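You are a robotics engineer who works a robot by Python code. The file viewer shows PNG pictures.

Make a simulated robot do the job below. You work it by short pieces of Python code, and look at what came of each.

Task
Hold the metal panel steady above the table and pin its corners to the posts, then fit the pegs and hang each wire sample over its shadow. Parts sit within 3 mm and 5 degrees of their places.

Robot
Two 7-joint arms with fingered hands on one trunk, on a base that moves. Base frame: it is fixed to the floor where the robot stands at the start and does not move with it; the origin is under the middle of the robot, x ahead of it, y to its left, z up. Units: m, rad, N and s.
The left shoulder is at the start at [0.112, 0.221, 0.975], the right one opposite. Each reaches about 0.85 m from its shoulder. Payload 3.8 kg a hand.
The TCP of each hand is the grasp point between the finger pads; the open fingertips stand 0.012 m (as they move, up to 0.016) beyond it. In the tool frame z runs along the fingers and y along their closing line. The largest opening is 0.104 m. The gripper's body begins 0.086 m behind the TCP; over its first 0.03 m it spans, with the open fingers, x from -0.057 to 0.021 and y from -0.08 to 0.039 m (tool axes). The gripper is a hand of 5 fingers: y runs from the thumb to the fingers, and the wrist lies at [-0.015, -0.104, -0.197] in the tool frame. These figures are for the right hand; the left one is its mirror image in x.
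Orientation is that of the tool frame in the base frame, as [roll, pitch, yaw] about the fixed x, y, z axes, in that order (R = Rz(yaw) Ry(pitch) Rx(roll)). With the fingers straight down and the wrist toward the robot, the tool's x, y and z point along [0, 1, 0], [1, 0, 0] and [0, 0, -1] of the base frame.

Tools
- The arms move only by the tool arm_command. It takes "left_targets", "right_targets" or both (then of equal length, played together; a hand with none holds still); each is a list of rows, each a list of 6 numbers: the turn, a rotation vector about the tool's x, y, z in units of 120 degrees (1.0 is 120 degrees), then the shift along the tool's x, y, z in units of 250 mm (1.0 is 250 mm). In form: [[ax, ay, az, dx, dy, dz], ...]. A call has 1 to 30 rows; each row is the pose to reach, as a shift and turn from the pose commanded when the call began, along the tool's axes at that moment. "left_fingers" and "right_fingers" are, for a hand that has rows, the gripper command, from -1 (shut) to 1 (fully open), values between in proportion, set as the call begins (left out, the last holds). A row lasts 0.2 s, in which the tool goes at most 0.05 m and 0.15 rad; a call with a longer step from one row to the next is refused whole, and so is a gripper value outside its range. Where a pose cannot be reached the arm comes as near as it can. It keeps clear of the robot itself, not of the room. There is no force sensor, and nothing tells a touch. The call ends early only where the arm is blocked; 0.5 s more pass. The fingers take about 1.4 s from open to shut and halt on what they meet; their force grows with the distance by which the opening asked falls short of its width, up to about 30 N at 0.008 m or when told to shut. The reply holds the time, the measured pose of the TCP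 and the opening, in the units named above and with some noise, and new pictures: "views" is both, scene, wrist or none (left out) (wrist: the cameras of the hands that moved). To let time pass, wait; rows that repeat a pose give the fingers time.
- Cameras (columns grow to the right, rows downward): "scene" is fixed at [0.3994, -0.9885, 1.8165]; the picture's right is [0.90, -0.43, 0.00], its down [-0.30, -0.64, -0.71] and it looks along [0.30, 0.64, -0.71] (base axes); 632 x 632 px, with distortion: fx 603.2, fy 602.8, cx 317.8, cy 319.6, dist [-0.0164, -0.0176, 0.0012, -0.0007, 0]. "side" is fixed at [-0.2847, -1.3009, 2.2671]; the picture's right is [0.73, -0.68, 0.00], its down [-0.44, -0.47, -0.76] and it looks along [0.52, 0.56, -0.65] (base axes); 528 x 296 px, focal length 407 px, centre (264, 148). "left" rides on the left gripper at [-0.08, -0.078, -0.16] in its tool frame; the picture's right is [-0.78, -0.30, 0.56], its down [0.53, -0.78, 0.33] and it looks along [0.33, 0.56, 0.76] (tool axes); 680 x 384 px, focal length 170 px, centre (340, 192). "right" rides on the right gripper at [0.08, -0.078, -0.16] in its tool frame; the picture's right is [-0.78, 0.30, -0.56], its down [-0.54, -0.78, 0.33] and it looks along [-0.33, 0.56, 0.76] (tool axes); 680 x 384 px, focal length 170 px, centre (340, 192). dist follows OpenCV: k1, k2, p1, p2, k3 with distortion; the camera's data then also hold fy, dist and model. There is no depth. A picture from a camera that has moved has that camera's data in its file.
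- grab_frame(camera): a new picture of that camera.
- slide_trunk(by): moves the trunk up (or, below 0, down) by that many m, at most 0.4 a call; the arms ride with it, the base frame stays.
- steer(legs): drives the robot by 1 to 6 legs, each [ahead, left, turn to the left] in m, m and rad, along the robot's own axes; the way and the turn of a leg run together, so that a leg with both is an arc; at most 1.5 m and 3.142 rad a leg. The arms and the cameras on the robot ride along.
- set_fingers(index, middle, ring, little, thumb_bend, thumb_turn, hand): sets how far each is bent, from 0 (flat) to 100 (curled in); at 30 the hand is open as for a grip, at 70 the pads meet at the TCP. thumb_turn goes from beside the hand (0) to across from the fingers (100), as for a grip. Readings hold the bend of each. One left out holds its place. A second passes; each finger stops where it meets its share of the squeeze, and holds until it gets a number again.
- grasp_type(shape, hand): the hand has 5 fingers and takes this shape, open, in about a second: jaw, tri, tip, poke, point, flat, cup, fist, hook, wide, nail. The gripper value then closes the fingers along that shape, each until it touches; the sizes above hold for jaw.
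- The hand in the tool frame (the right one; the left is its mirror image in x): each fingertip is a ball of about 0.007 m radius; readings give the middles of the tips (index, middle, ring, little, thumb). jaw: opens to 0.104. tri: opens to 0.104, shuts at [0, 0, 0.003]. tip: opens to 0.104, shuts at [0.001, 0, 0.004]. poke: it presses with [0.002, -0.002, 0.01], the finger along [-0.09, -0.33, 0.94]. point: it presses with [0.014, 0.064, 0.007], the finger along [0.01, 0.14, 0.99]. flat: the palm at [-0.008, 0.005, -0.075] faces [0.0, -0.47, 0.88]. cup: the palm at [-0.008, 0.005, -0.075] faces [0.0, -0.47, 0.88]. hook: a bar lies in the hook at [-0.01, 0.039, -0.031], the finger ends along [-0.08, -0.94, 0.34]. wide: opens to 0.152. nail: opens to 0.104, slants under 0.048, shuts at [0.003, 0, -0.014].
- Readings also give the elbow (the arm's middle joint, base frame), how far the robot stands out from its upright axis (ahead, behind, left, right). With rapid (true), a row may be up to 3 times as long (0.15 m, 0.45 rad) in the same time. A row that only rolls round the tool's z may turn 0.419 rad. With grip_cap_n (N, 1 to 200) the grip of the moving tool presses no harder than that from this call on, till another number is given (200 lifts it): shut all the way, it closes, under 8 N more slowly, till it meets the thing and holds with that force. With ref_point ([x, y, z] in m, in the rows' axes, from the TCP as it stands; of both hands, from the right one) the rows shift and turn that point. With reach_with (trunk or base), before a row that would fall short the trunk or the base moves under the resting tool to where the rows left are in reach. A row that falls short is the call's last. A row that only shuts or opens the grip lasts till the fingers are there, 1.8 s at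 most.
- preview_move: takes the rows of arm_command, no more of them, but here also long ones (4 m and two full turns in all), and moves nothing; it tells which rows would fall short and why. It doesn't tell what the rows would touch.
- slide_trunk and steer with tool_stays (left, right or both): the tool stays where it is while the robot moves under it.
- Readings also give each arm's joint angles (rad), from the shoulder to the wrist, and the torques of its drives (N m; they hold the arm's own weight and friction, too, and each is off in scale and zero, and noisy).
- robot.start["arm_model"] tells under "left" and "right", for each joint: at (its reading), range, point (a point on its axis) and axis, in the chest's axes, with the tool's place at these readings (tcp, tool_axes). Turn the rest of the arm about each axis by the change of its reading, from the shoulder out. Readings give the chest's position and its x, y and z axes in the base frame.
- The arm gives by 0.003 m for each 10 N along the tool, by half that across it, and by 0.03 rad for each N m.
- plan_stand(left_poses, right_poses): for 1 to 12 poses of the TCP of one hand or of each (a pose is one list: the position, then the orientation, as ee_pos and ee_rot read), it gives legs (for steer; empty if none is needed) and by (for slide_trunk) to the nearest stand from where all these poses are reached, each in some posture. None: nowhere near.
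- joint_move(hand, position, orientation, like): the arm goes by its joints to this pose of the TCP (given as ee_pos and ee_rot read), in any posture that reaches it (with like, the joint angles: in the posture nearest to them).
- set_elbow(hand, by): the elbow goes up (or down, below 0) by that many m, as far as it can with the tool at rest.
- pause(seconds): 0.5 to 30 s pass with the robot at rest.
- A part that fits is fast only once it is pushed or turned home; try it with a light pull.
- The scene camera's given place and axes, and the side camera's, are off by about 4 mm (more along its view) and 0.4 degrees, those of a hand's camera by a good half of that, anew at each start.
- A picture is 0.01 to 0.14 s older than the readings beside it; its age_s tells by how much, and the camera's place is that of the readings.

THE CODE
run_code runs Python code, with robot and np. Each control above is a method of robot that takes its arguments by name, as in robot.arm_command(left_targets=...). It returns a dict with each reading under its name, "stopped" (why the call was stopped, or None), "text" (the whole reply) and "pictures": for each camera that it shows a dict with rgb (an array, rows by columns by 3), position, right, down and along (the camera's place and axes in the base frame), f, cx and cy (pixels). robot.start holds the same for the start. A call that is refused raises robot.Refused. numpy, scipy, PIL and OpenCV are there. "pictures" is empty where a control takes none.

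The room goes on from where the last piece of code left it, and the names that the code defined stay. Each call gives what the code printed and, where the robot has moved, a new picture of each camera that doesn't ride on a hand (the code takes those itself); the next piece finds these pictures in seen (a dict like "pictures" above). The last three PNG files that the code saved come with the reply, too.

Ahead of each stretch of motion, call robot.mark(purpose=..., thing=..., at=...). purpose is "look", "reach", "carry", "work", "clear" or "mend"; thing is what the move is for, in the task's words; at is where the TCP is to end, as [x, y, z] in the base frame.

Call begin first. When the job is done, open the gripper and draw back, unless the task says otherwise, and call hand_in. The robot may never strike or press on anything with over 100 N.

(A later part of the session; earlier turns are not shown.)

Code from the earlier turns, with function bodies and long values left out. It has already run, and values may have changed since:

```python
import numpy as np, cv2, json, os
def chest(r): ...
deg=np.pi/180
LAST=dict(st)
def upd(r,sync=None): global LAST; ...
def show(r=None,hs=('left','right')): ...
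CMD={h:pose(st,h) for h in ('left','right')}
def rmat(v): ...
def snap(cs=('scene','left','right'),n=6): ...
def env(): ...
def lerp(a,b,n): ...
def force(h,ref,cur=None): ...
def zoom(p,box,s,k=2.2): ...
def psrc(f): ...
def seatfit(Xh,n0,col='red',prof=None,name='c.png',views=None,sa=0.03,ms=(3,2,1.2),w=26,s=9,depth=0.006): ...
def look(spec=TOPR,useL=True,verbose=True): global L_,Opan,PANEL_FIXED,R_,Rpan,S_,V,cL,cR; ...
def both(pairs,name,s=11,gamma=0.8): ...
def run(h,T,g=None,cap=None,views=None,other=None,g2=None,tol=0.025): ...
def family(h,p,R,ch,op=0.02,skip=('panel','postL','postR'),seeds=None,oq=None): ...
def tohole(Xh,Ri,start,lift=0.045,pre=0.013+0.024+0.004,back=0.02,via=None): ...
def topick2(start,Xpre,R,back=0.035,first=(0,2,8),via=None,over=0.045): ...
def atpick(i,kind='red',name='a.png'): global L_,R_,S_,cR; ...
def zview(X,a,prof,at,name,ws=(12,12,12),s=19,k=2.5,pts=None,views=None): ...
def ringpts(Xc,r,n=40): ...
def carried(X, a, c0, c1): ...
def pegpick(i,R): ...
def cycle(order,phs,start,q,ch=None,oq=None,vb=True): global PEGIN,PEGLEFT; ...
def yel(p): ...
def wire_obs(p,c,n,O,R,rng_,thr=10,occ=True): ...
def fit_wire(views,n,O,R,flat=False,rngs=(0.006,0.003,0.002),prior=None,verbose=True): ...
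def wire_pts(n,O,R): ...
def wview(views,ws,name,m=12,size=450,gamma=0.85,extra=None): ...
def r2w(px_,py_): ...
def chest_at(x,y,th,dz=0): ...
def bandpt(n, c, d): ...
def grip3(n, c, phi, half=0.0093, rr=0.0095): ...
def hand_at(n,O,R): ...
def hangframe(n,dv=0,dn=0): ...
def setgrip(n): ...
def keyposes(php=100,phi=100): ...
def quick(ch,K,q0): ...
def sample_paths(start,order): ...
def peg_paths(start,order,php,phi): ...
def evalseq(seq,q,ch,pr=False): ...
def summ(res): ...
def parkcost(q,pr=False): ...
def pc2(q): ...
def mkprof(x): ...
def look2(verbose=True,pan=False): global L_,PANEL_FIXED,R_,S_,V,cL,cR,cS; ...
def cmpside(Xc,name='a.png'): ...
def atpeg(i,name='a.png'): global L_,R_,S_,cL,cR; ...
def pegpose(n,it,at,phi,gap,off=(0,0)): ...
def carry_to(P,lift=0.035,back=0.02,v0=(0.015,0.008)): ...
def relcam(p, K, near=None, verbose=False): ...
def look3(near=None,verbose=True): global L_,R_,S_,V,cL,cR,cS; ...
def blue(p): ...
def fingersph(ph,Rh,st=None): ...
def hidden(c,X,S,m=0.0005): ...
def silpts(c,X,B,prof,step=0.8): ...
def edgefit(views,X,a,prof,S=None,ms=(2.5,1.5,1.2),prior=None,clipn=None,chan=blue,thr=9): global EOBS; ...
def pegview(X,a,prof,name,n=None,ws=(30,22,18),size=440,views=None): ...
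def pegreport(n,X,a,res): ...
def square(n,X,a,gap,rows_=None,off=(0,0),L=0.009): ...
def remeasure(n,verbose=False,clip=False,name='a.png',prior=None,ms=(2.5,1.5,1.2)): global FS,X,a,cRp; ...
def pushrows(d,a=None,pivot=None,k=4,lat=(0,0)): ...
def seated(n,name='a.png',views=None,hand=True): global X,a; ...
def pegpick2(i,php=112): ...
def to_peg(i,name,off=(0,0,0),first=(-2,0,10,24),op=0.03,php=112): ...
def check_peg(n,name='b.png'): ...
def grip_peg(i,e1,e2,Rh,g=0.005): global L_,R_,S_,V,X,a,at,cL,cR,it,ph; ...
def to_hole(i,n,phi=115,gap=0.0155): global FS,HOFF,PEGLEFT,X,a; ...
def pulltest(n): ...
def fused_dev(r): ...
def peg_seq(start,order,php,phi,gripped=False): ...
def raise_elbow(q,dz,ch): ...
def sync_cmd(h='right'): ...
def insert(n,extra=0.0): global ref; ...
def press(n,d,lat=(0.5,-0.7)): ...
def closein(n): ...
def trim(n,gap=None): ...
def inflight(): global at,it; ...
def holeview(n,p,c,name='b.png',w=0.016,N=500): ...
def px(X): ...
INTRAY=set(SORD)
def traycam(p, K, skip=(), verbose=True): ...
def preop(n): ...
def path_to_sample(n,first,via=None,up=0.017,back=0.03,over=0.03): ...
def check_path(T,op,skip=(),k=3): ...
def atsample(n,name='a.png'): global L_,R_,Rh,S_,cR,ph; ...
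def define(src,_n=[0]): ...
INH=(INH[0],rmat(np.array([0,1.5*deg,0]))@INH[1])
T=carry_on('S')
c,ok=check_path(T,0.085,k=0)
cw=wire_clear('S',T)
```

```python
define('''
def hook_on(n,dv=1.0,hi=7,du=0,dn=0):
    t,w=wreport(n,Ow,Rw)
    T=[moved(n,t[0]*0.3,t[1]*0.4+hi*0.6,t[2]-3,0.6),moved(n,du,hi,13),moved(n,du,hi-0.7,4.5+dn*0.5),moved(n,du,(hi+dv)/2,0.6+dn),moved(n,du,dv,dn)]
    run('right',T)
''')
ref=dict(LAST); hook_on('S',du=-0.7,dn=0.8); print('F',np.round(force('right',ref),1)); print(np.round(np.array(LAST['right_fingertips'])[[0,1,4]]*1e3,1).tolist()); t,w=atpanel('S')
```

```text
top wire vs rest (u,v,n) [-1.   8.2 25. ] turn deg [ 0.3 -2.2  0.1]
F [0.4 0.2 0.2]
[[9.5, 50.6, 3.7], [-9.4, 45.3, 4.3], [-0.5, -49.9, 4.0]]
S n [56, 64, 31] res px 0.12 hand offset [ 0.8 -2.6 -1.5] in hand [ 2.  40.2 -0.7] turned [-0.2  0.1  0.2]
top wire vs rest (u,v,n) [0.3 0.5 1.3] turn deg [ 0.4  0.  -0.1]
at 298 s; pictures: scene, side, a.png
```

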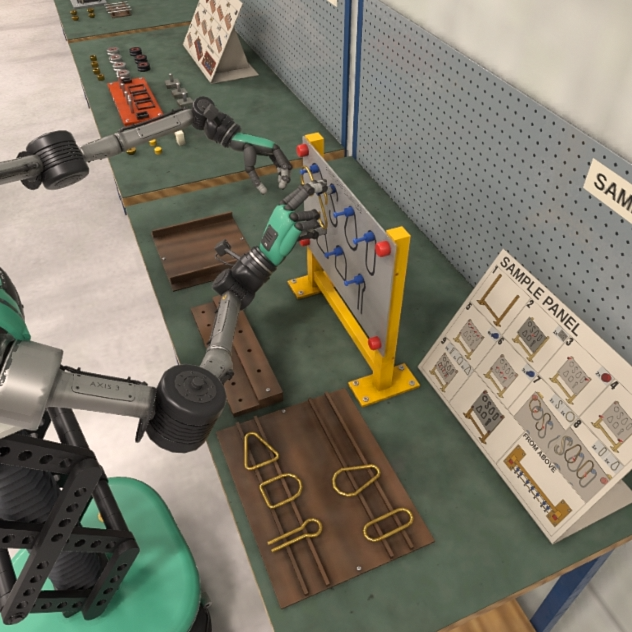

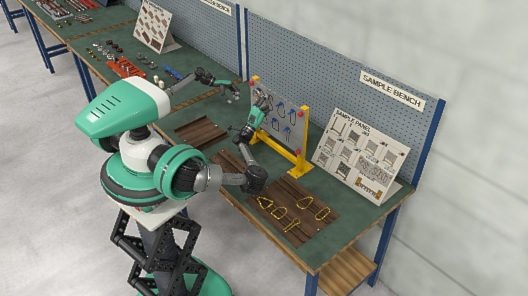

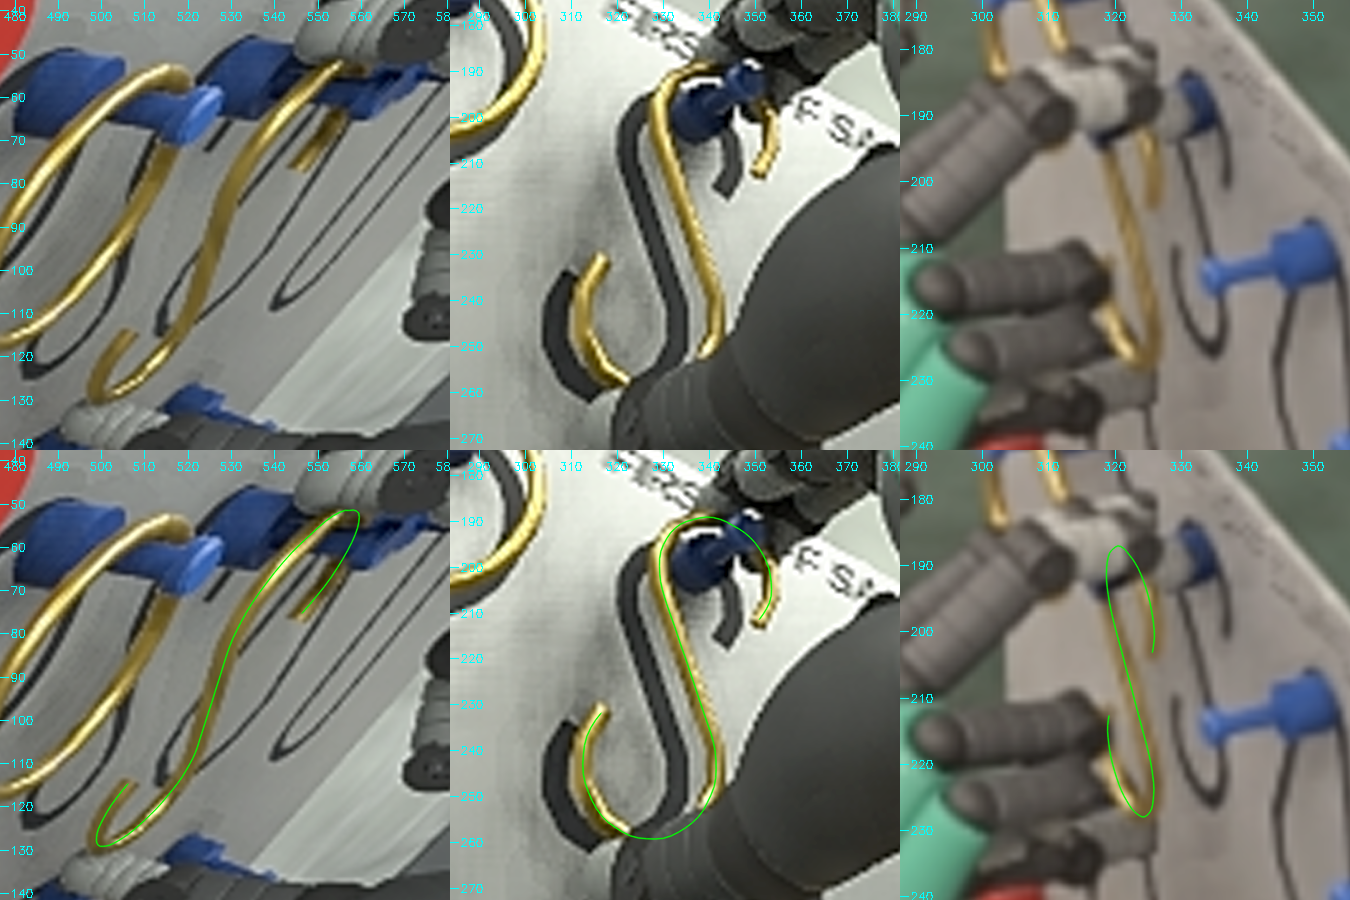

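```python
define('''
def pick_path(start,n,first=(0,1,5,15),out=0.025,up=0.017,back=0.025,over=0.03,via=None,pk=None):
    pk,R=pk or hand_at(n,*TRAY[n]); p,R0=start; T0=[(p+NP*d/1e3,R0) for d in first]
    A=(T0[-1][0]+NP*back,R0); B=(pk+[0,0,up+over],R); W=[T0[-1],A]+(via or [bulge(A,B,out)])+[B,(pk+[0,0,up],R)]
    return T0+sample(dense(W,[0.025]+[0.12]*(len(W)-4)+[0.025]),v=0.045,w=0.14,v0=(0.02,0.0),v1=(0.012,0.005))
def hang_path(start,P,lift=0.04,out=0.025,via=None):
    p,R=start; A=(p+[0,0,lift],R); B=(P[0]+NP*0.025,P[1]); W=[start,A]+(via or [bulge(A,B,out)])+[B,P]
    return sample(dense(W,[0.025]+[0.12]*(len(W)-4)+[0.025]),v=0.045,w=0.14,v0=(0.012,0.006),v1=(0.012,0.005))
def seq_for(start,order):
    out=[]; st=start
    for n in order:
        pk=hand_at(n,*TRAY[n]); T=pick_path(st,n); out.append(('pk'+n,T+lerp(T[-1],pk,2)))
        hg=hand_at(n,*hangframe(n)); T=hang_path(pk,hand_at(n,*hangframe(n,0.007,0.024))); out.append(('hg'+n,T+lerp(T[-1],hg,2))); st=hg
    return out
''')
q0=np.array(LAST['right_joint angles']); ch=chest(LAST)
seq=seq_for(CMD['right'],['oval','pear','D'])
for dz in (0,-0.06,0.06):
    q=q0 if dz==0 else raise_elbow(q0,dz,ch); print('dz',dz,np.round(q,2)); r=evalseq(seq,q,ch,True)
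```

```text
dz 0 [ 1.06  0.49 -1.43  1.46 -1.2  -1.24  2.08]
   pkoval n 24 m 0.36 dq 0.40 tr 8.6 e 0.0000 belly 116 [ 0.97  1.38 -1.43  1.38  1.37 -0.45  0.26]
   hgoval n 20 m 0.36 dq 0.47 tr 8.3 e 0.0000 belly 136 [ 1.05  0.84 -1.47  1.65 -1.19 -1.33  2.14]
   pkpear n 23 m 0.34 dq 0.28 tr 6.7 e 0.0000 belly 135 [ 1.07  1.34 -1.53  1.64  0.86 -0.59  0.88]
   hgpear n 20 m 0.32 dq 0.29 tr 6.8 e 0.0000 belly 126 [ 1.08  0.63 -1.48  1.55 -1.17 -1.37  2.03]
      pkD n 23 m 0.10 dq 0.23 tr 6.4 e 0.0000 belly 125 [ 0.84  1.62 -1.49  2.12  0.43 -0.62  1.29]
      hgD n 20 m 0.17 dq 0.26 tr 7.2 e 0.0000 belly 105 [ 0.96  0.37 -1.56  1.14 -1.29 -1.46  2.22]
dz -0.06 [ 0.77  0.39 -1.03  1.46 -1.48 -1.    2.01]
   pkoval n 24 m 0.36 dq 0.41 tr 9.3 e 0.0000 belly 94 [ 0.45  1.32 -0.78  1.38  1.27 -0.56  0.2 ]
   hgoval n 20 m 0.36 dq 0.52 tr 8.9 e 0.0000 belly 115 [ 0.67  0.75 -0.96  1.65 -1.43 -1.09  2.07]
   pkpear n 23 m 0.34 dq 0.27 tr 7.1 e 0.0000 belly 114 [ 0.55  1.3  -0.92  1.64  0.84 -0.68  0.74]
   hgpear n 20 m 0.32 dq 0.27 tr 7.1 e 0.0000 belly 102 [ 0.73  0.53 -1.01  1.55 -1.46 -1.11  1.96]
      pkD n 23 m 0.10 dq 0.20 tr 7.1 e 0.0000 belly 101 [ 0.03  1.65 -0.71  2.12  0.4  -0.6   1.37]
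      hgD n 20 m 0.17 dq 0.23 tr 7.8 e 0.0000 belly 80 [ 0.67  0.29 -1.05  1.14 -1.71 -1.21  2.2 ]
dz 0.06 [ 1.35  0.47 -1.83  1.46 -0.94 -1.44  2.19]
   pkoval n 24 m 0.36 dq 0.40 tr 8.9 e 0.0000 belly 133 [ 1.46  1.37 -2.01  1.38  1.45 -0.36  0.29]
   hgoval n 20 m 0.36 dq 0.44 tr 8.6 e 0.0000 belly 151 [ 1.44  0.8  -1.98  1.65 -0.96 -1.54  2.26]
   pkpear n 23 m 0.34 dq 0.28 tr 7.1 e 0.0000 belly 150 [ 1.61  1.3  -2.17  1.64  0.85 -0.49  1.03]
   hgpear n 20 m 0.32 dq 0.30 tr 7.2 e 0.0000 belly 143 [ 1.43  0.59 -1.96  1.55 -0.88 -1.6   2.17]
      pkD n 23 m 0.10 dq 0.24 tr 7.0 e 0.0000 belly 142 [ 1.47  1.63 -2.11  2.12  0.45 -0.63  1.24]
      hgD n 20 m 0.17 dq 0.28 tr 7.7 e 0.0000 belly 119 [ 1.23  0.31 -2.02  1.14 -0.89 -1.67  2.33]
at 298 s; pictures: none, as the robot has not moved
```

```python
define('''
def retime(T,dq=0.24,start=None,q=None):
    # add rows where the joints would run fast (near the wrist's straight posture)
    start=start or CMD['right']; q=np.array(LAST['right_joint angles']) if q is None else q
    Q=np.array([q]+sim('right',T,q=q,pr=0)); d=np.abs(np.diff(Q,axis=0)).max(1); d[0]=min(d[0],0.1); k=np.maximum(1,d/dq)
    if k.max()<1.1: return T
    i0=max(int(np.argmax(k>1))-1,0); P=[start]+list(T); s=np.r_[0,np.cumsum(k[i0:])]; N=int(np.ceil(s[-1])); x=np.interp(np.arange(1,N+1)*s[-1]/N,s,np.arange(i0,len(P)))
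    out=list(T[:i0])
    for t in x:
        i=min(int(t),len(P)-2); f=t-i; a,b=P[i],P[i+1]; out.append((a[0]+(b[0]-a[0])*f,rmat(rvec(b[1]@a[1].T)*f)@a[1]))
    return out
def next_sample(prev,n,go=True,**kw):
    if prev not in HUNG: HUNG.append(prev)
    WPOSE[prev]=restframe(prev)
    T=retime(pick_path(CMD['right'],n,**kw)); c,ok=check_path(T,preop(n),k=4); assert ok and c>0.008 and len(T)<=30
    if not go: return T
    robot.mark(purpose='reach',thing='wire sample: '+NAME[n],at=[float(x) for x in hand_at(n,*TRAY[n])[0]])
    run('right',T,g=gval(preop(n))); show(hs=('right',))
''')
next_sample('S','oval',out=0.018)
err,dR=atsample('oval'); check_hung('ring',None); check_hung('S')
```

```text
n 24 end [ 1.01  1.41 -1.43  1.42  1.37 -0.48  0.26] margin 0.37 maxdq 0.24 travel 8.5 min|j6| 0.43 err 0.0000 elbow [ 0.31 -0.64  1.24]
clear mm: PS 7@0, HS 9@0, Ppear 19@3, table 24@19, panel 28@0, PD 29@0
every row is in reach
right fingertips at the last pose, as now bent (base frame): [[0.753, -0.601, 0.892], [0.748, -0.619, 0.892], [0.698, -0.635, 0.961], [0.698, -0.647, 0.967], [0.653, -0.611, 0.89
Traceback (most recent call last):
  File "code209", line 20, in <module>
    next_sample('S','oval',out=0.018)
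    ~~~~~~~~~~~^^^^^^^^^^^^^^^^^^^^^^
AssertionError
at 298 s; pictures: scene, side
```

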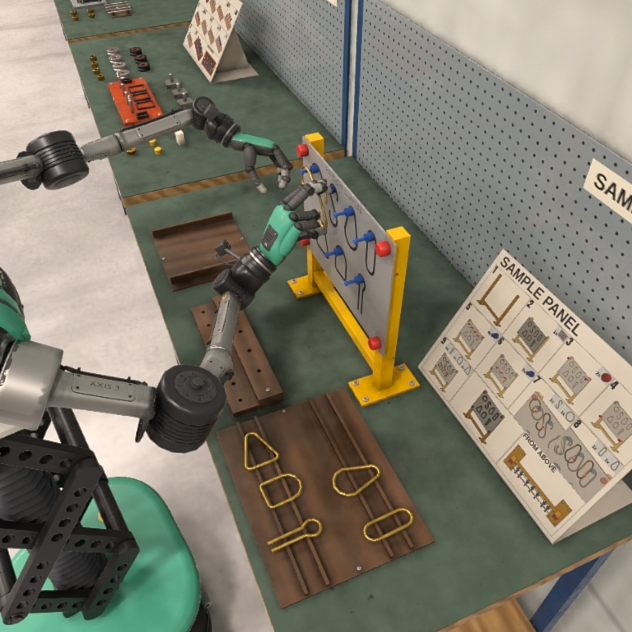

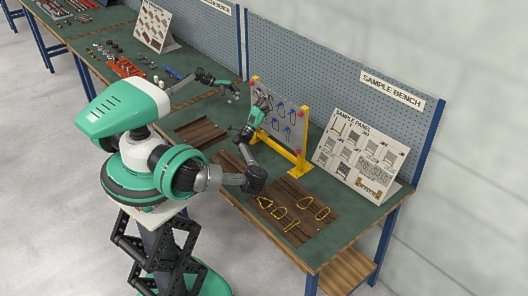

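```python
define('''
def next_sample(prev,n,go=True,**kw):
    if prev not in HUNG: HUNG.append(prev)
    WPOSE[prev]=restframe(prev)
    T=retime(pick_path(CMD['right'],n,**kw)); c,ok=check_path(T,preop(n),k=5); assert ok and c>0.008 and len(T)<=30
    if not go: return T
    robot.mark(purpose='reach',thing='wire sample: '+NAME[n],at=[float(x) for x in hand_at(n,*TRAY[n])[0]])
    run('right',T,g=gval(preop(n))); show(hs=('right',))
''')
next_sample('S','oval',out=0.018)
err,dR=atsample('oval'); check_hung('ring',None); check_hung('S')
```

```text
n 24 end [ 1.01  1.41 -1.43  1.42  1.37 -0.48  0.26] margin 0.37 maxdq 0.24 travel 8.5 min|j6| 0.43 err 0.0000 elbow [ 0.31 -0.64  1.24]
clear mm: PS 15@0, Ppear 19@2, HS 21@0, table 24@18, PD 34@0, panel 43@0
every row is in reach
right fingertips at the last pose, as now bent (base frame): [[0.753, -0.601, 0.892], [0.748, -0.619, 0.892], [0.698, -0.635, 0.961], [0.698, -0.647, 0.967], [0.653, -0.611, 0.89
right [ 0.7034 -0.6114  0.8968] [3.14  0.004 1.576] open 0.1036  dev mm [-2.2 -0.8  0.7] mrad [-4. -2. -2.]
   q [0.949, 1.417, -1.367, 1.433, 1.342, -0.485, 0.279] tau [9.24, 8.62, 7.3, -0.34, -0.17, 0.77, -0.03] bend [30.0, 30.0, 95.0, 96.0, 30.0, 97.0]
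t 304.6 base [0.1546, -0.1506, 0.134] chest [0.1352, -0.1518, 1.2783] [0.9906, 0.1327, -0.0321]
traycam R [101, 52, 49, 109] [ 1.8 -3.8 -1.5 -1.5 -1.2  0.1] res 0.09
oval n [101] res px 0.05 vs tray [-0.1  0.1  0.1] yaw 0.3
to go (cam) [  2.6   0.3 -16.4] (fused) [  2.   -0.4 -16.9] turn [5. 4. 6.]
tips [[7.7, 59.1, 3.3], [-8.2, 59.2, 3.8], [0.4, -58.5, 2.4]]
ring n [67, 45] res px 0.09 top wire vs rest (u,v,n) [1.  0.  0.3] turn deg [ 0.1  1.9 -0. ]
   vs shadow: mean [0.7 0.4 0.2] max 1.4
S n [72, 20] res px 0.11 top wire vs rest (u,v,n) [-0.7  0.1  1.1] turn deg [ -0.  -10.    1.8]
   vs shadow: mean [1.  0.1 1.3] max 4.6
at 305 s; pictures: scene, side, a.png, b.png
```

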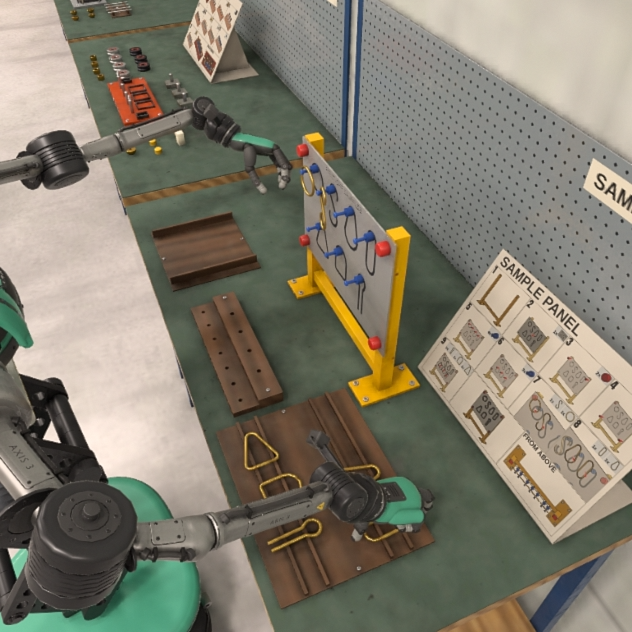

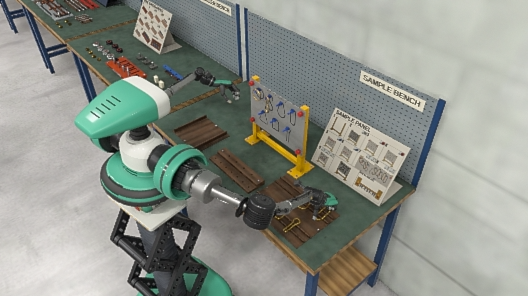

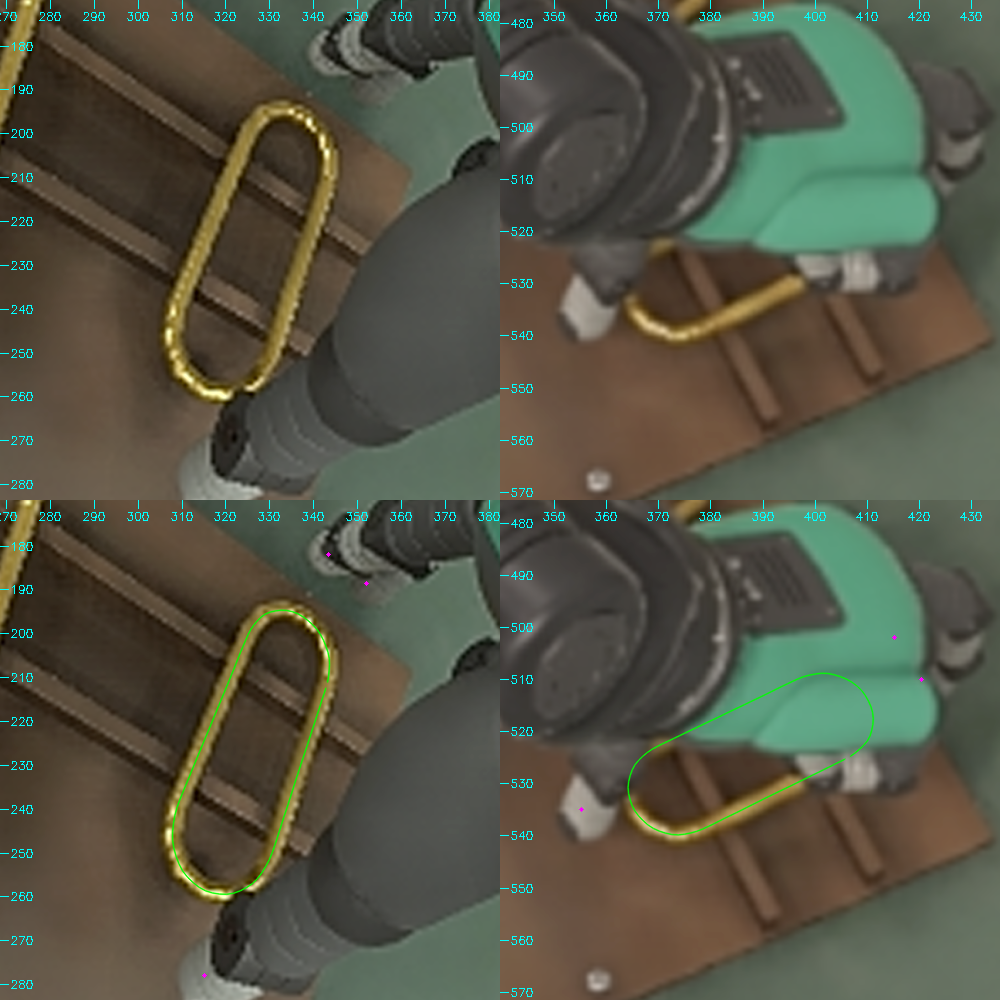

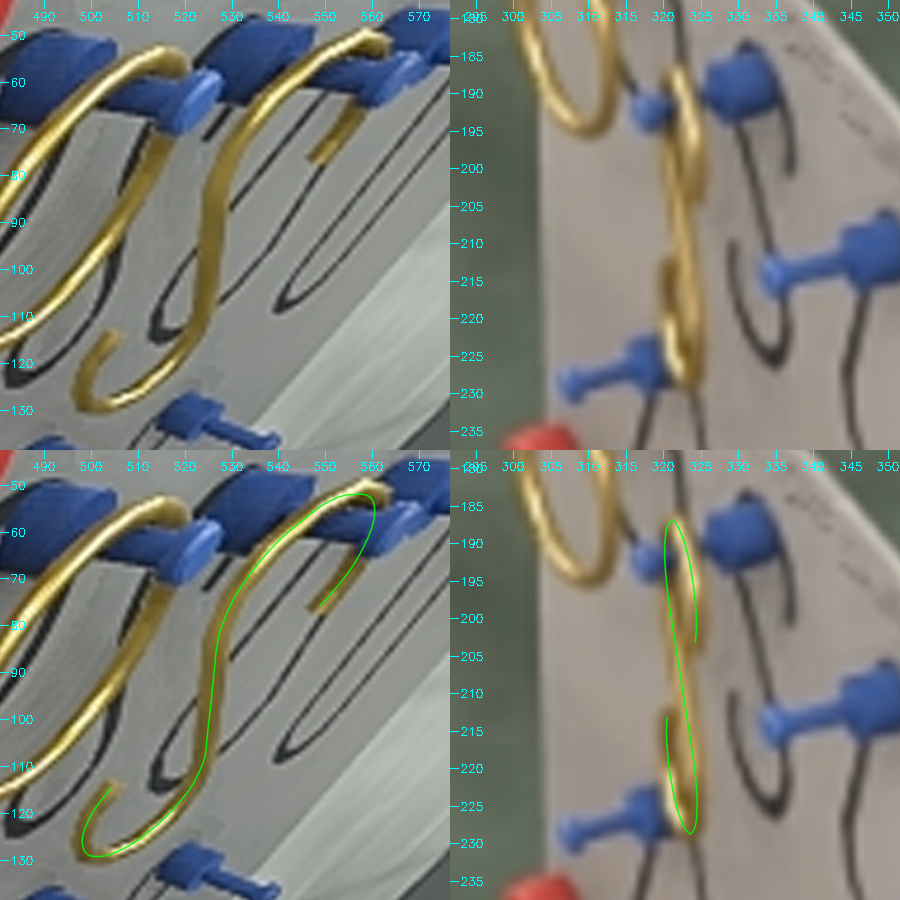

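```python
import time
for k in range(3):
    S_,L_=snap(('scene','left'),n=1); print(L_.get('age_s'),end=' '); check_hung('S','b.png' if k==2 else None)
r=robot.preview_move(right_targets=[[0,0,0,0,0,0]]); print(r.get('clock'))
```

```text
0.042 S n [72, 20] res px 0.11 top wire vs rest (u,v,n) [-0.6  0.1  1.1] turn deg [ -0.  -10.1   1.8]
   vs shadow: mean [1.  0.1 1.3] max 4.6
0.042 S n [72, 19] res px 0.13 top wire vs rest (u,v,n) [-0.6  0.1  1.1] turn deg [ -0.1 -10.    1.6]
   vs shadow: mean [1.  0.1 1.3] max 4.5
0.042 S n [72, 19] res px 0.09 top wire vs rest (u,v,n) [-0.5  0.1  1.1] turn deg [  0.  -10.1   1.9]
   vs shadow: mean [1.2 0.1 1.2] max 4.6
None
at 305 s; pictures: scene, side, b.png
```

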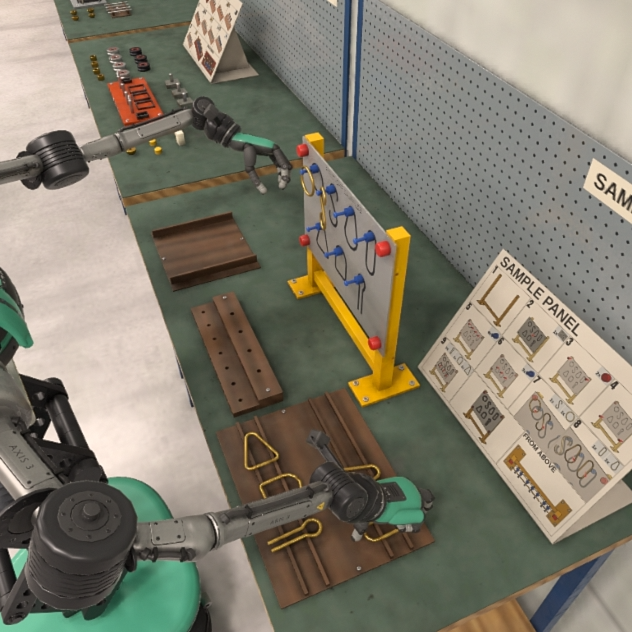

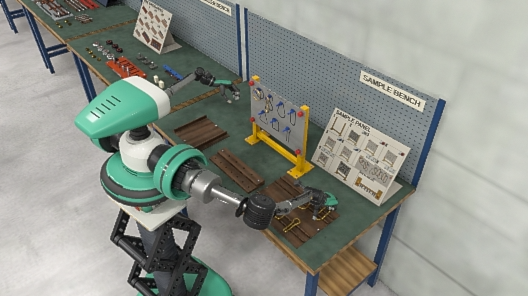

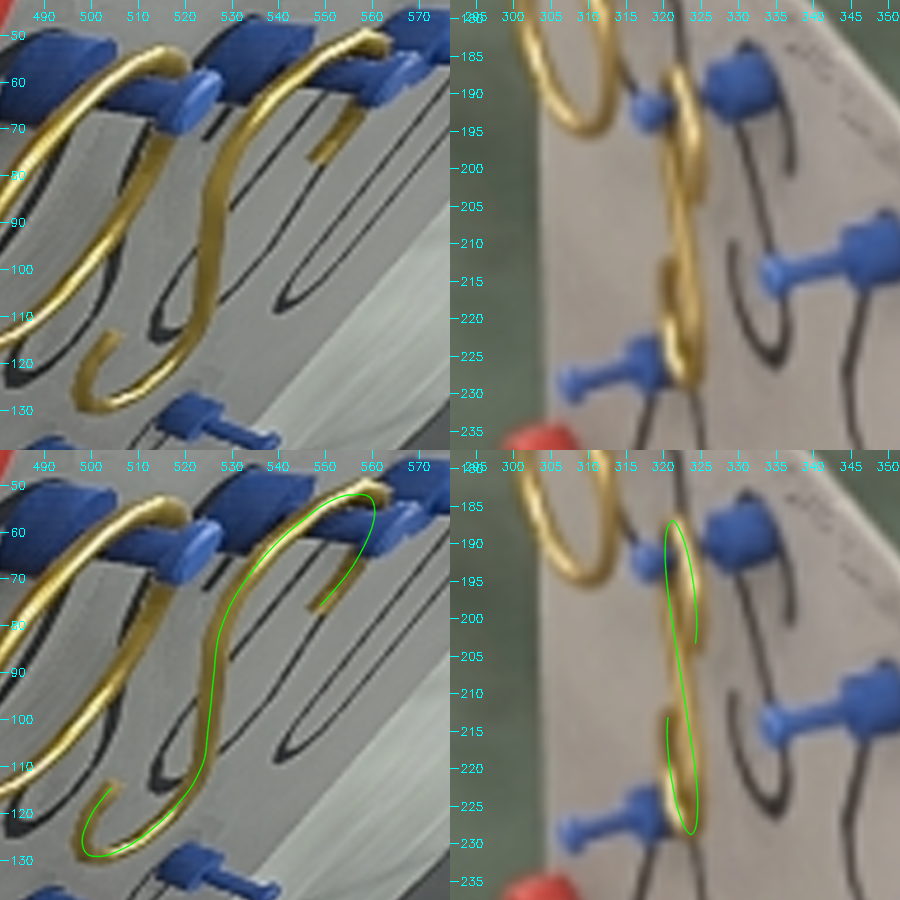

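```python
grip_sample('oval',err,dR,cap=4,dz=0.0003)
```

```text
F [-0.3 -2.1 -1.8]
right [ 0.7057 -0.6095  0.8799] [-3.135  0.     1.575] open 0.0853  dev mm [-2.3  1.   0. ] mrad [-6.  2. -8.]
   q [1.011, 1.381, -1.468, 1.381, 1.377, -0.45, 0.26] tau [10.11, 7.58, 7.14, -0.72, -0.06, 0.65, -0.06] bend [36.0, 38.0, 97.0, 99.0, 38.0, 98.0]
t 306.8 base [0.1546, -0.1506, 0.134] chest [0.1345, -0.1513, 1.28] [0.9907, 0.1327, -0.0314]
tips [[9.2, 50.3, 3.7], [-8.1, 49.2, 4.4], [0.0, -50.6, 3.1]]
traycam R [45, 43, 109] [-0.8 -3.  -1.9 -1.5 -0.9 -0.2] res 0.12
oval n [92, 25] res px 0.06 vs tray [0.5 0.3 1.6] turn deg [-2.2 -0.8 -0.2]
tips in sample [[-8.2, 10.6, -1.4], [9.0, 9.5, -2.7], [1.2, -90.3, 0.5]] dist [ 7.   6.8 10.3]
at 307 s; pictures: scene, side, a.png
```

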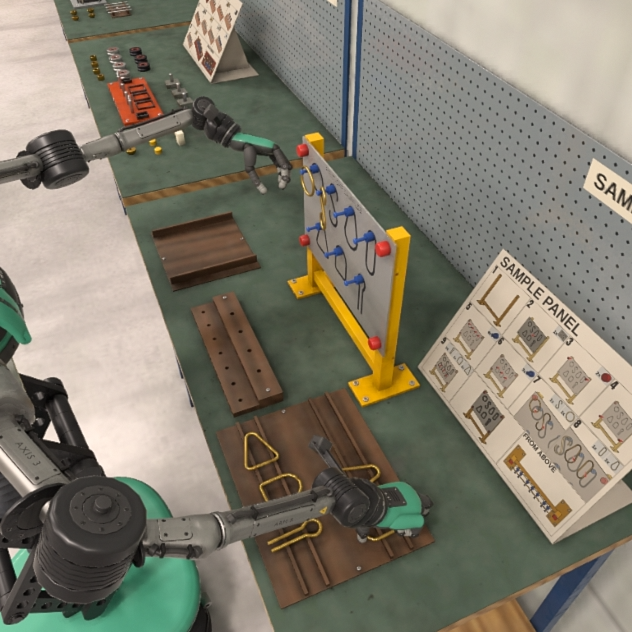

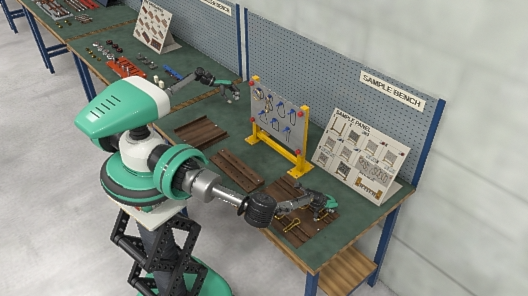

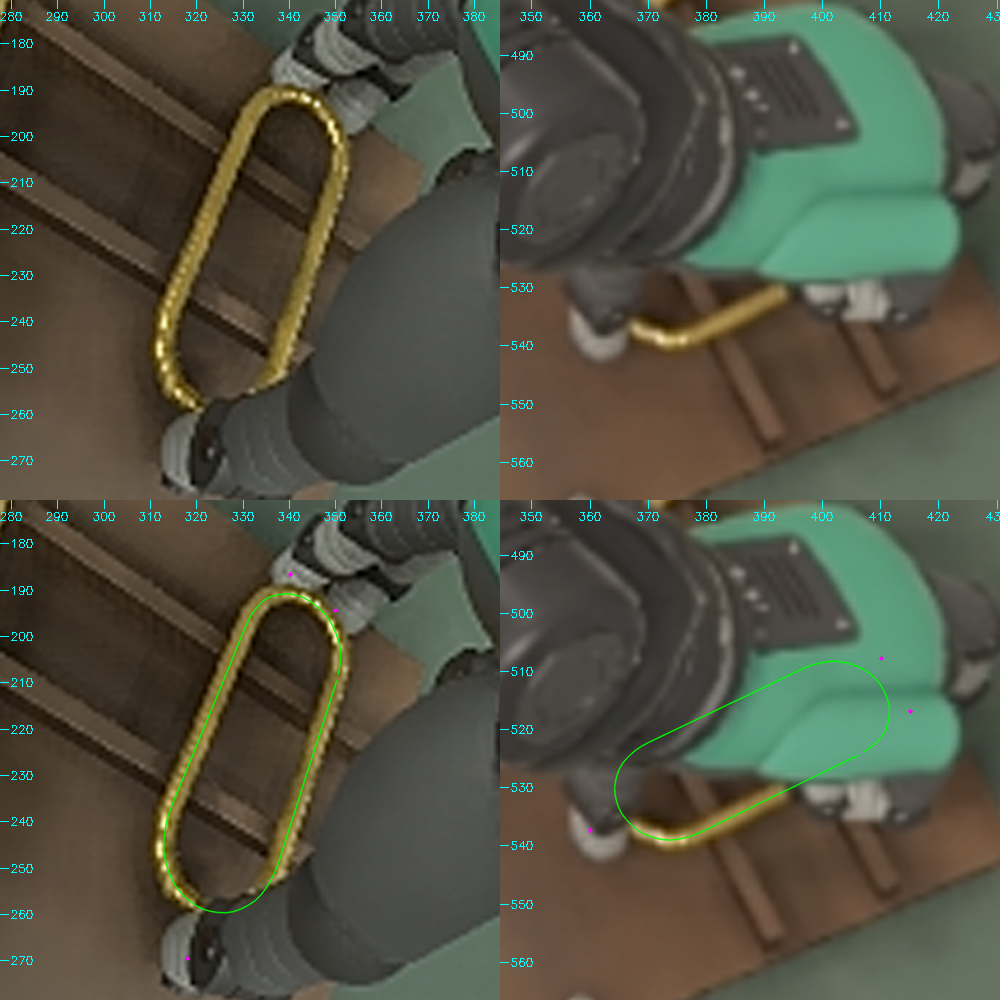

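```python
define('''
def lift(n):
    INTRAY.discard(n); p,R=CMD['right']
    robot.mark(purpose='carry',thing='wire sample: '+NAME[n],at=[float(x) for x in hand_for(*restframe(n))[0]])
    run('right',[(p+[0,0,z],R) for z in (0.003,0.011,0.027)]); print(np.round(np.array(LAST['right_fingertips'])[[0,1,4]]*1e3,1).tolist()); inhand(n)
def carry(n,go=True,**kw):
    T=retime(carry_on(n,**kw)); c,ok=check_path(T,GRIP[n][2],k=0); cw=wire_clear(n,T); assert ok and c>0.005 and cw>0.008
    if not go: return T
    run('right',T); show(hs=('right',)); print(np.round(np.array(LAST['right_fingertips'])[[0,1,4]]*1e3,1).tolist()); return atpanel(n)
''')
lift('oval')
```

```text
[[9.2, 50.3, 3.7], [-8.4, 48.2, 3.6], [0.0, -50.6, 3.1]]
oval n [91] res px 0.06 in hand [ 1.2 39.1  2.1] moved [ 0.2 -0.6 -0.1] turned [-0.3 -1.8 -0.2] vs plan [-1.3 -4.  -0.1]
at 308 s; pictures: scene, side, a.png
```

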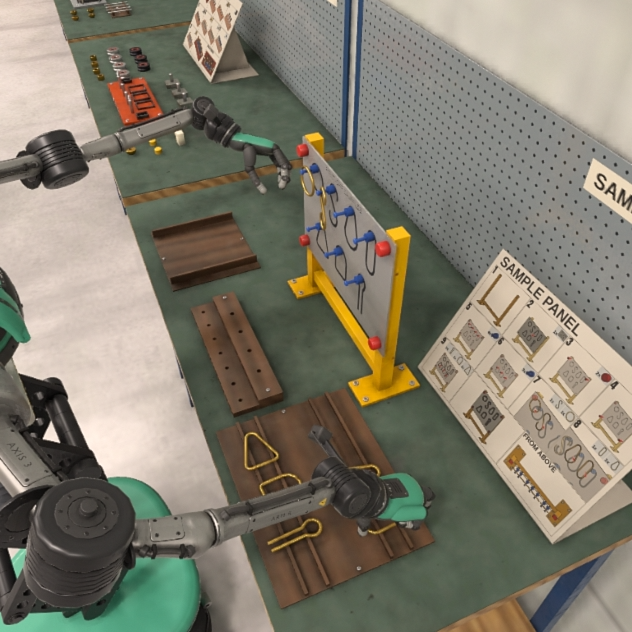

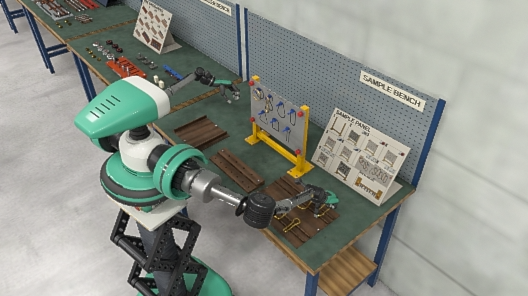

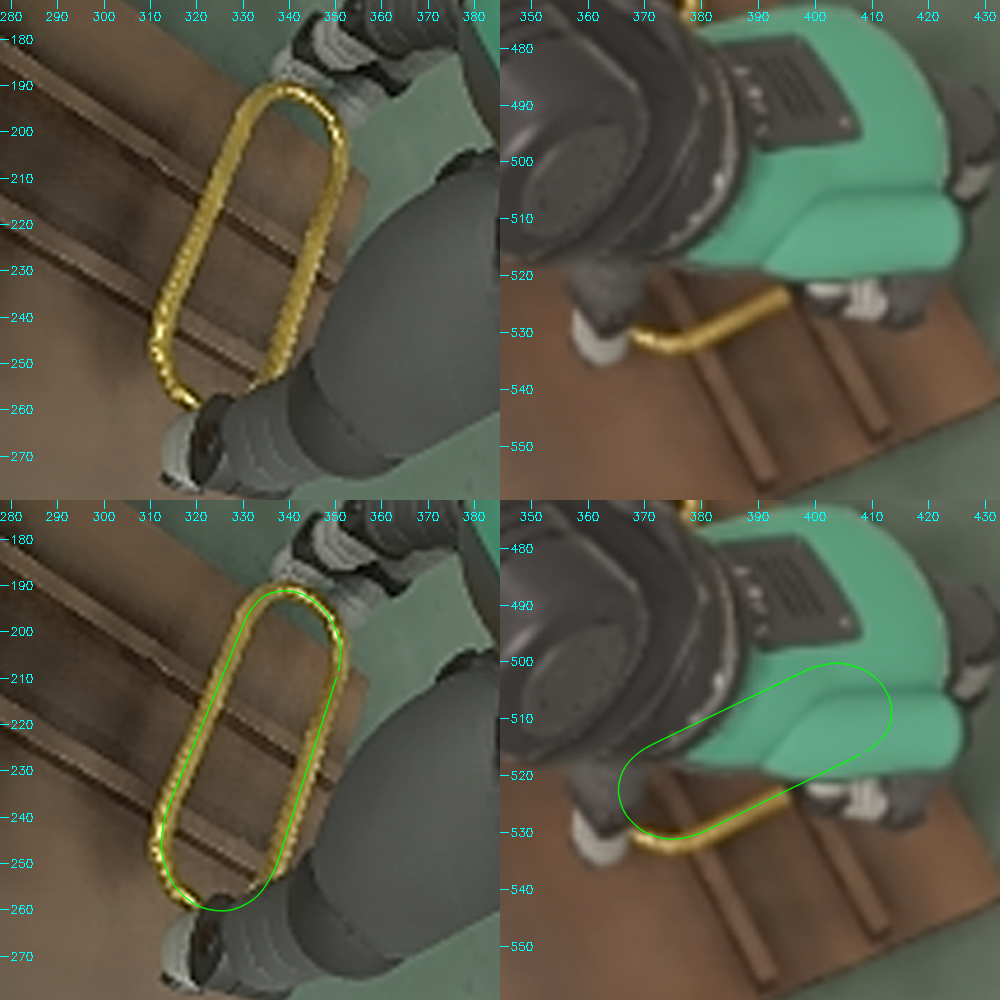

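```python
t,w=carry('oval',out=0.02)
```

```text
n 19 end [ 1.04  0.94 -1.48  1.79 -1.19 -1.3   2.15] margin 0.38 maxdq 0.24 travel 7.9 min|j6| 0.37 err 0.0000 elbow [ 0.4  -0.56  1.18]
clear mm: Poval 10@18, Pcotter 30@18, NTR 34@18, panel 37@18, table 43@0, postR 47@18
every row is in reach
right fingertips at the last pose, as now bent (base frame): [[0.787, -0.278, 1.226], [0.787, -0.296, 1.224], [0.721, -0.314, 1.172], [0.715, -0.325, 1.171], [0.784, -0.287, 1.12
wire clear mm: Poval 13@18, NTR 38@18, Pcotter 41@18, panel 45@18, table 48@0
right [ 0.7815 -0.2881  1.176 ] [ 1.594 -0.003  1.601] open 0.0816  dev mm [-1.  -0.3 -0.5] mrad [1. 1. 2.]
   q [1.073, 0.951, -1.518, 1.801, -1.176, -1.319, 2.155] tau [13.19, 3.14, 7.72, 2.0, -0.73, -0.53, -0.06] bend [37.0, 39.0, 100.0, 100.0, 40.0, 98.0]
t 312.0 base [0.1546, -0.1506, 0.134] chest [0.1343, -0.1512, 1.28] [0.9907, 0.1327, -0.0313]
[[9.1, 48.8, 3.8], [-7.9, 48.3, 3.5], [0.3, -51.0, 1.9]]
oval n [13, 91, 50] res px 0.08 hand offset [ 1.2 -2.1  0.1] in hand [ 1.5 39.6  1.3] turned [-1.  -0.4  0.3]
top wire vs rest (u,v,n) [ 0.1  8.1 27.4] turn deg [ 1.  -0.5 -0.3]
at 312 s; pictures: scene, side, a.png
```

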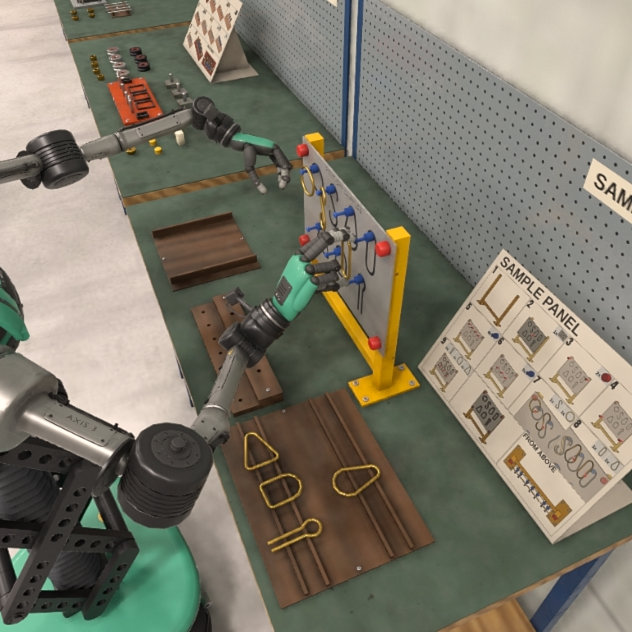

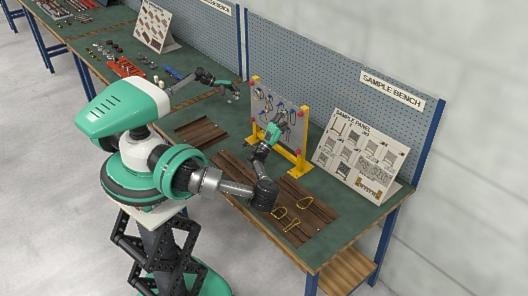

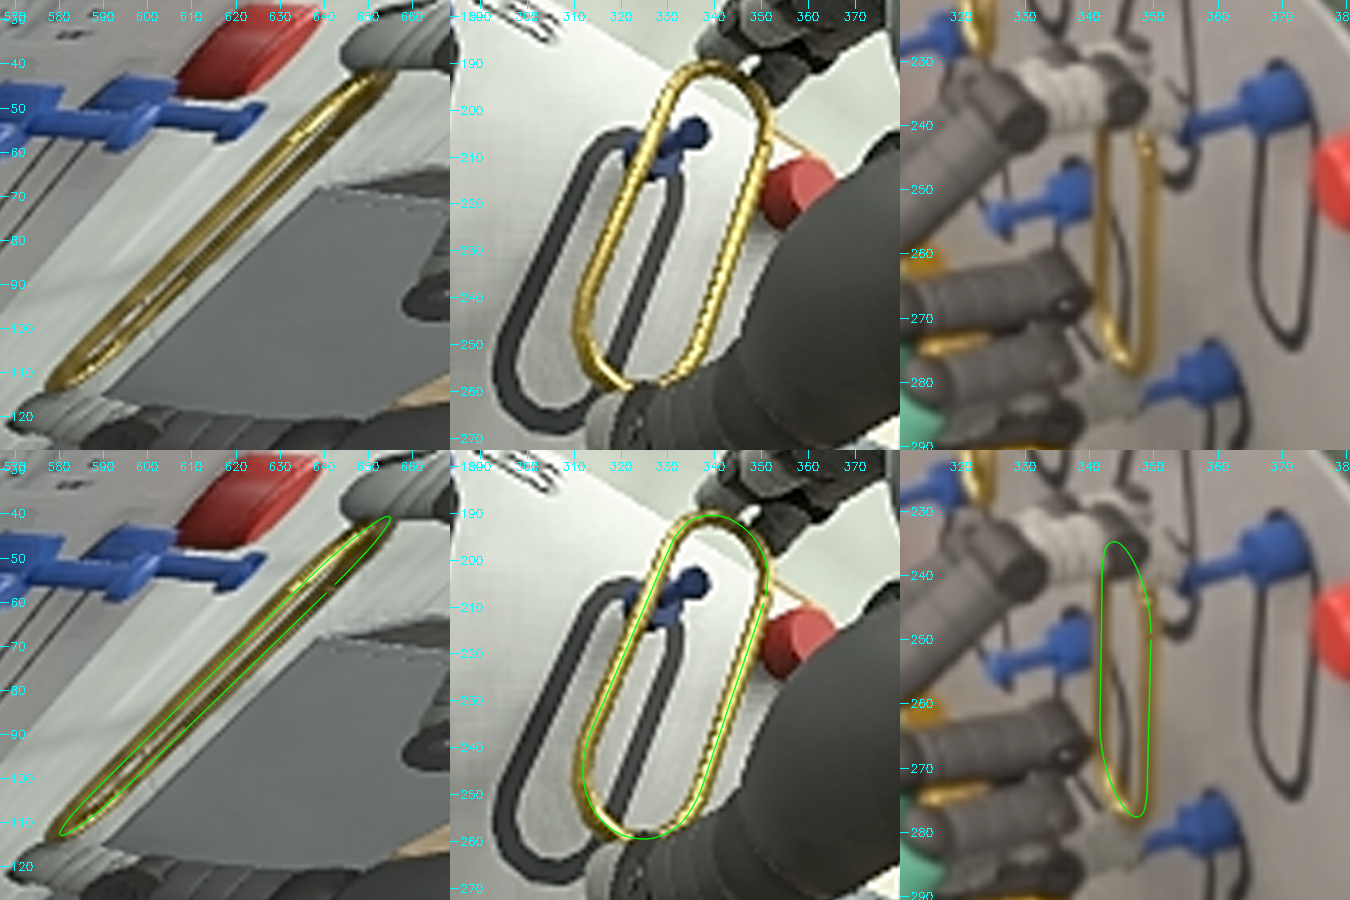

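```python
define('''
YAW=0.0
def moved(n,u,v,nn,frac=1.0):
    top=np.array([0,SP[n][0][:,1].max(),0]); A=Ow+Rw@top; B=neck(n)+WR@np.array([u,v+5.1,nn])/1e3; Rt=WR@rmat(np.array([0,YAW*deg,0])); dR=rmat(rvec(Rt@Rw.T)*frac); p,R=CMD['right']; off=ph-p
    return B+dR@(ph-A)-off,dR@R
''')
YAW=1.0
ref=dict(LAST); hook_on('oval',dv=0.7,du=-0.2,dn=0.3); print('F',np.round(force('right',ref),1)); print(np.round(np.array(LAST['right_fingertips'])[[0,1,4]]*1e3,1).tolist()); t,w=atpanel('oval')
```

```text
top wire vs rest (u,v,n) [ 0.1  8.1 27.4] turn deg [ 1.  -0.5 -0.3]
F [ 0.   0.2 -1.2]
[[8.3, 50.7, 5.1], [-9.5, 48.2, 4.4], [2.0, -50.7, 3.5]]
oval n [48, 88, 57] res px 0.11 hand offset [ 0.8 -2.3  1. ] in hand [ 0.7 40.3  2.7] turned [ 0.4 -4.4  1.8]
top wire vs rest (u,v,n) [ 0.1  1.1 -0.4] turn deg [-0.5 -3.7 -1.4]
at 313 s; pictures: scene, side, a.png
```

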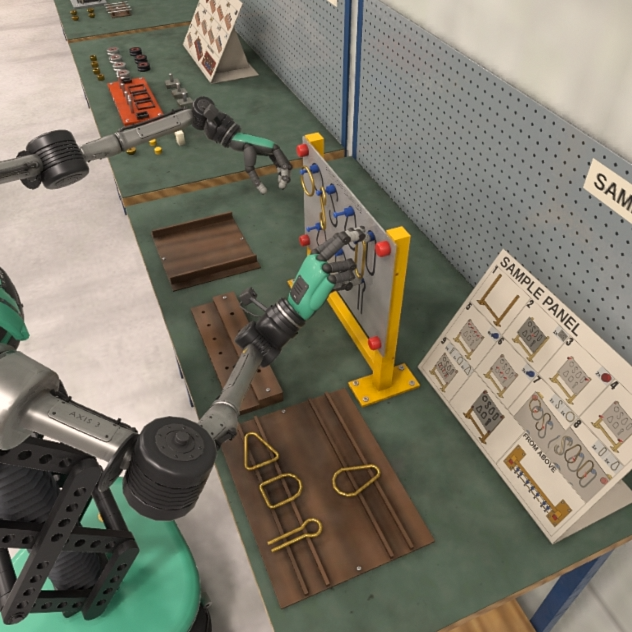

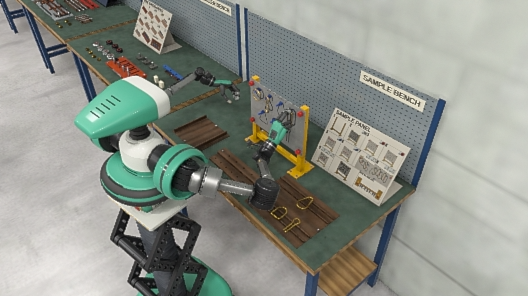

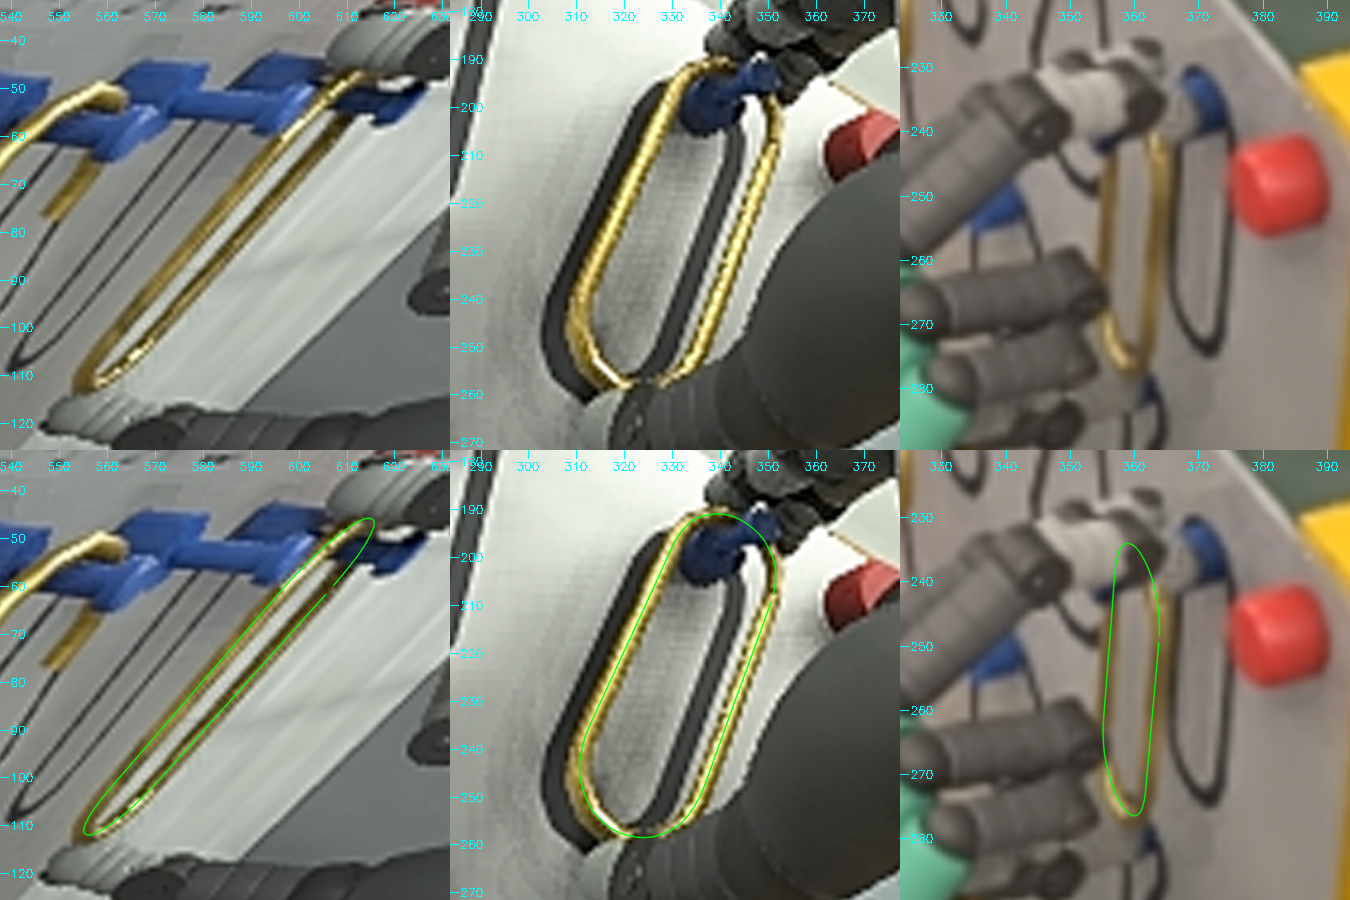

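```python
YAW=1.5
run('right',lerp(CMD['right'],moved('oval',0,1.1,0.2),2)); print('F',np.round(force('right',ref),1)); print(np.round(np.array(LAST['right_fingertips'])[[0,1,4]]*1e3,1).tolist(),LAST['right_bend']); t,w=atpanel('oval')
```

```text
F [ 0.3 -0.5 -0.8]
[[9.2, 50.0, 3.6], [-9.0, 48.1, 4.6], [1.9, -50.1, 1.8]] [37.0, 39.0, 100.0, 100.0, 39.0, 98.0]
oval n [73, 84, 63] res px 0.21 hand offset [ 0.8 -2.6  0.2] in hand [ 1.4 40.3  0.9] turned [-1.4  6.1 -1.3]
top wire vs rest (u,v,n) [-0.5  0.9  1.3] turn deg [1.2 7.6 1. ]
at 314 s; pictures: scene, side, a.png
```

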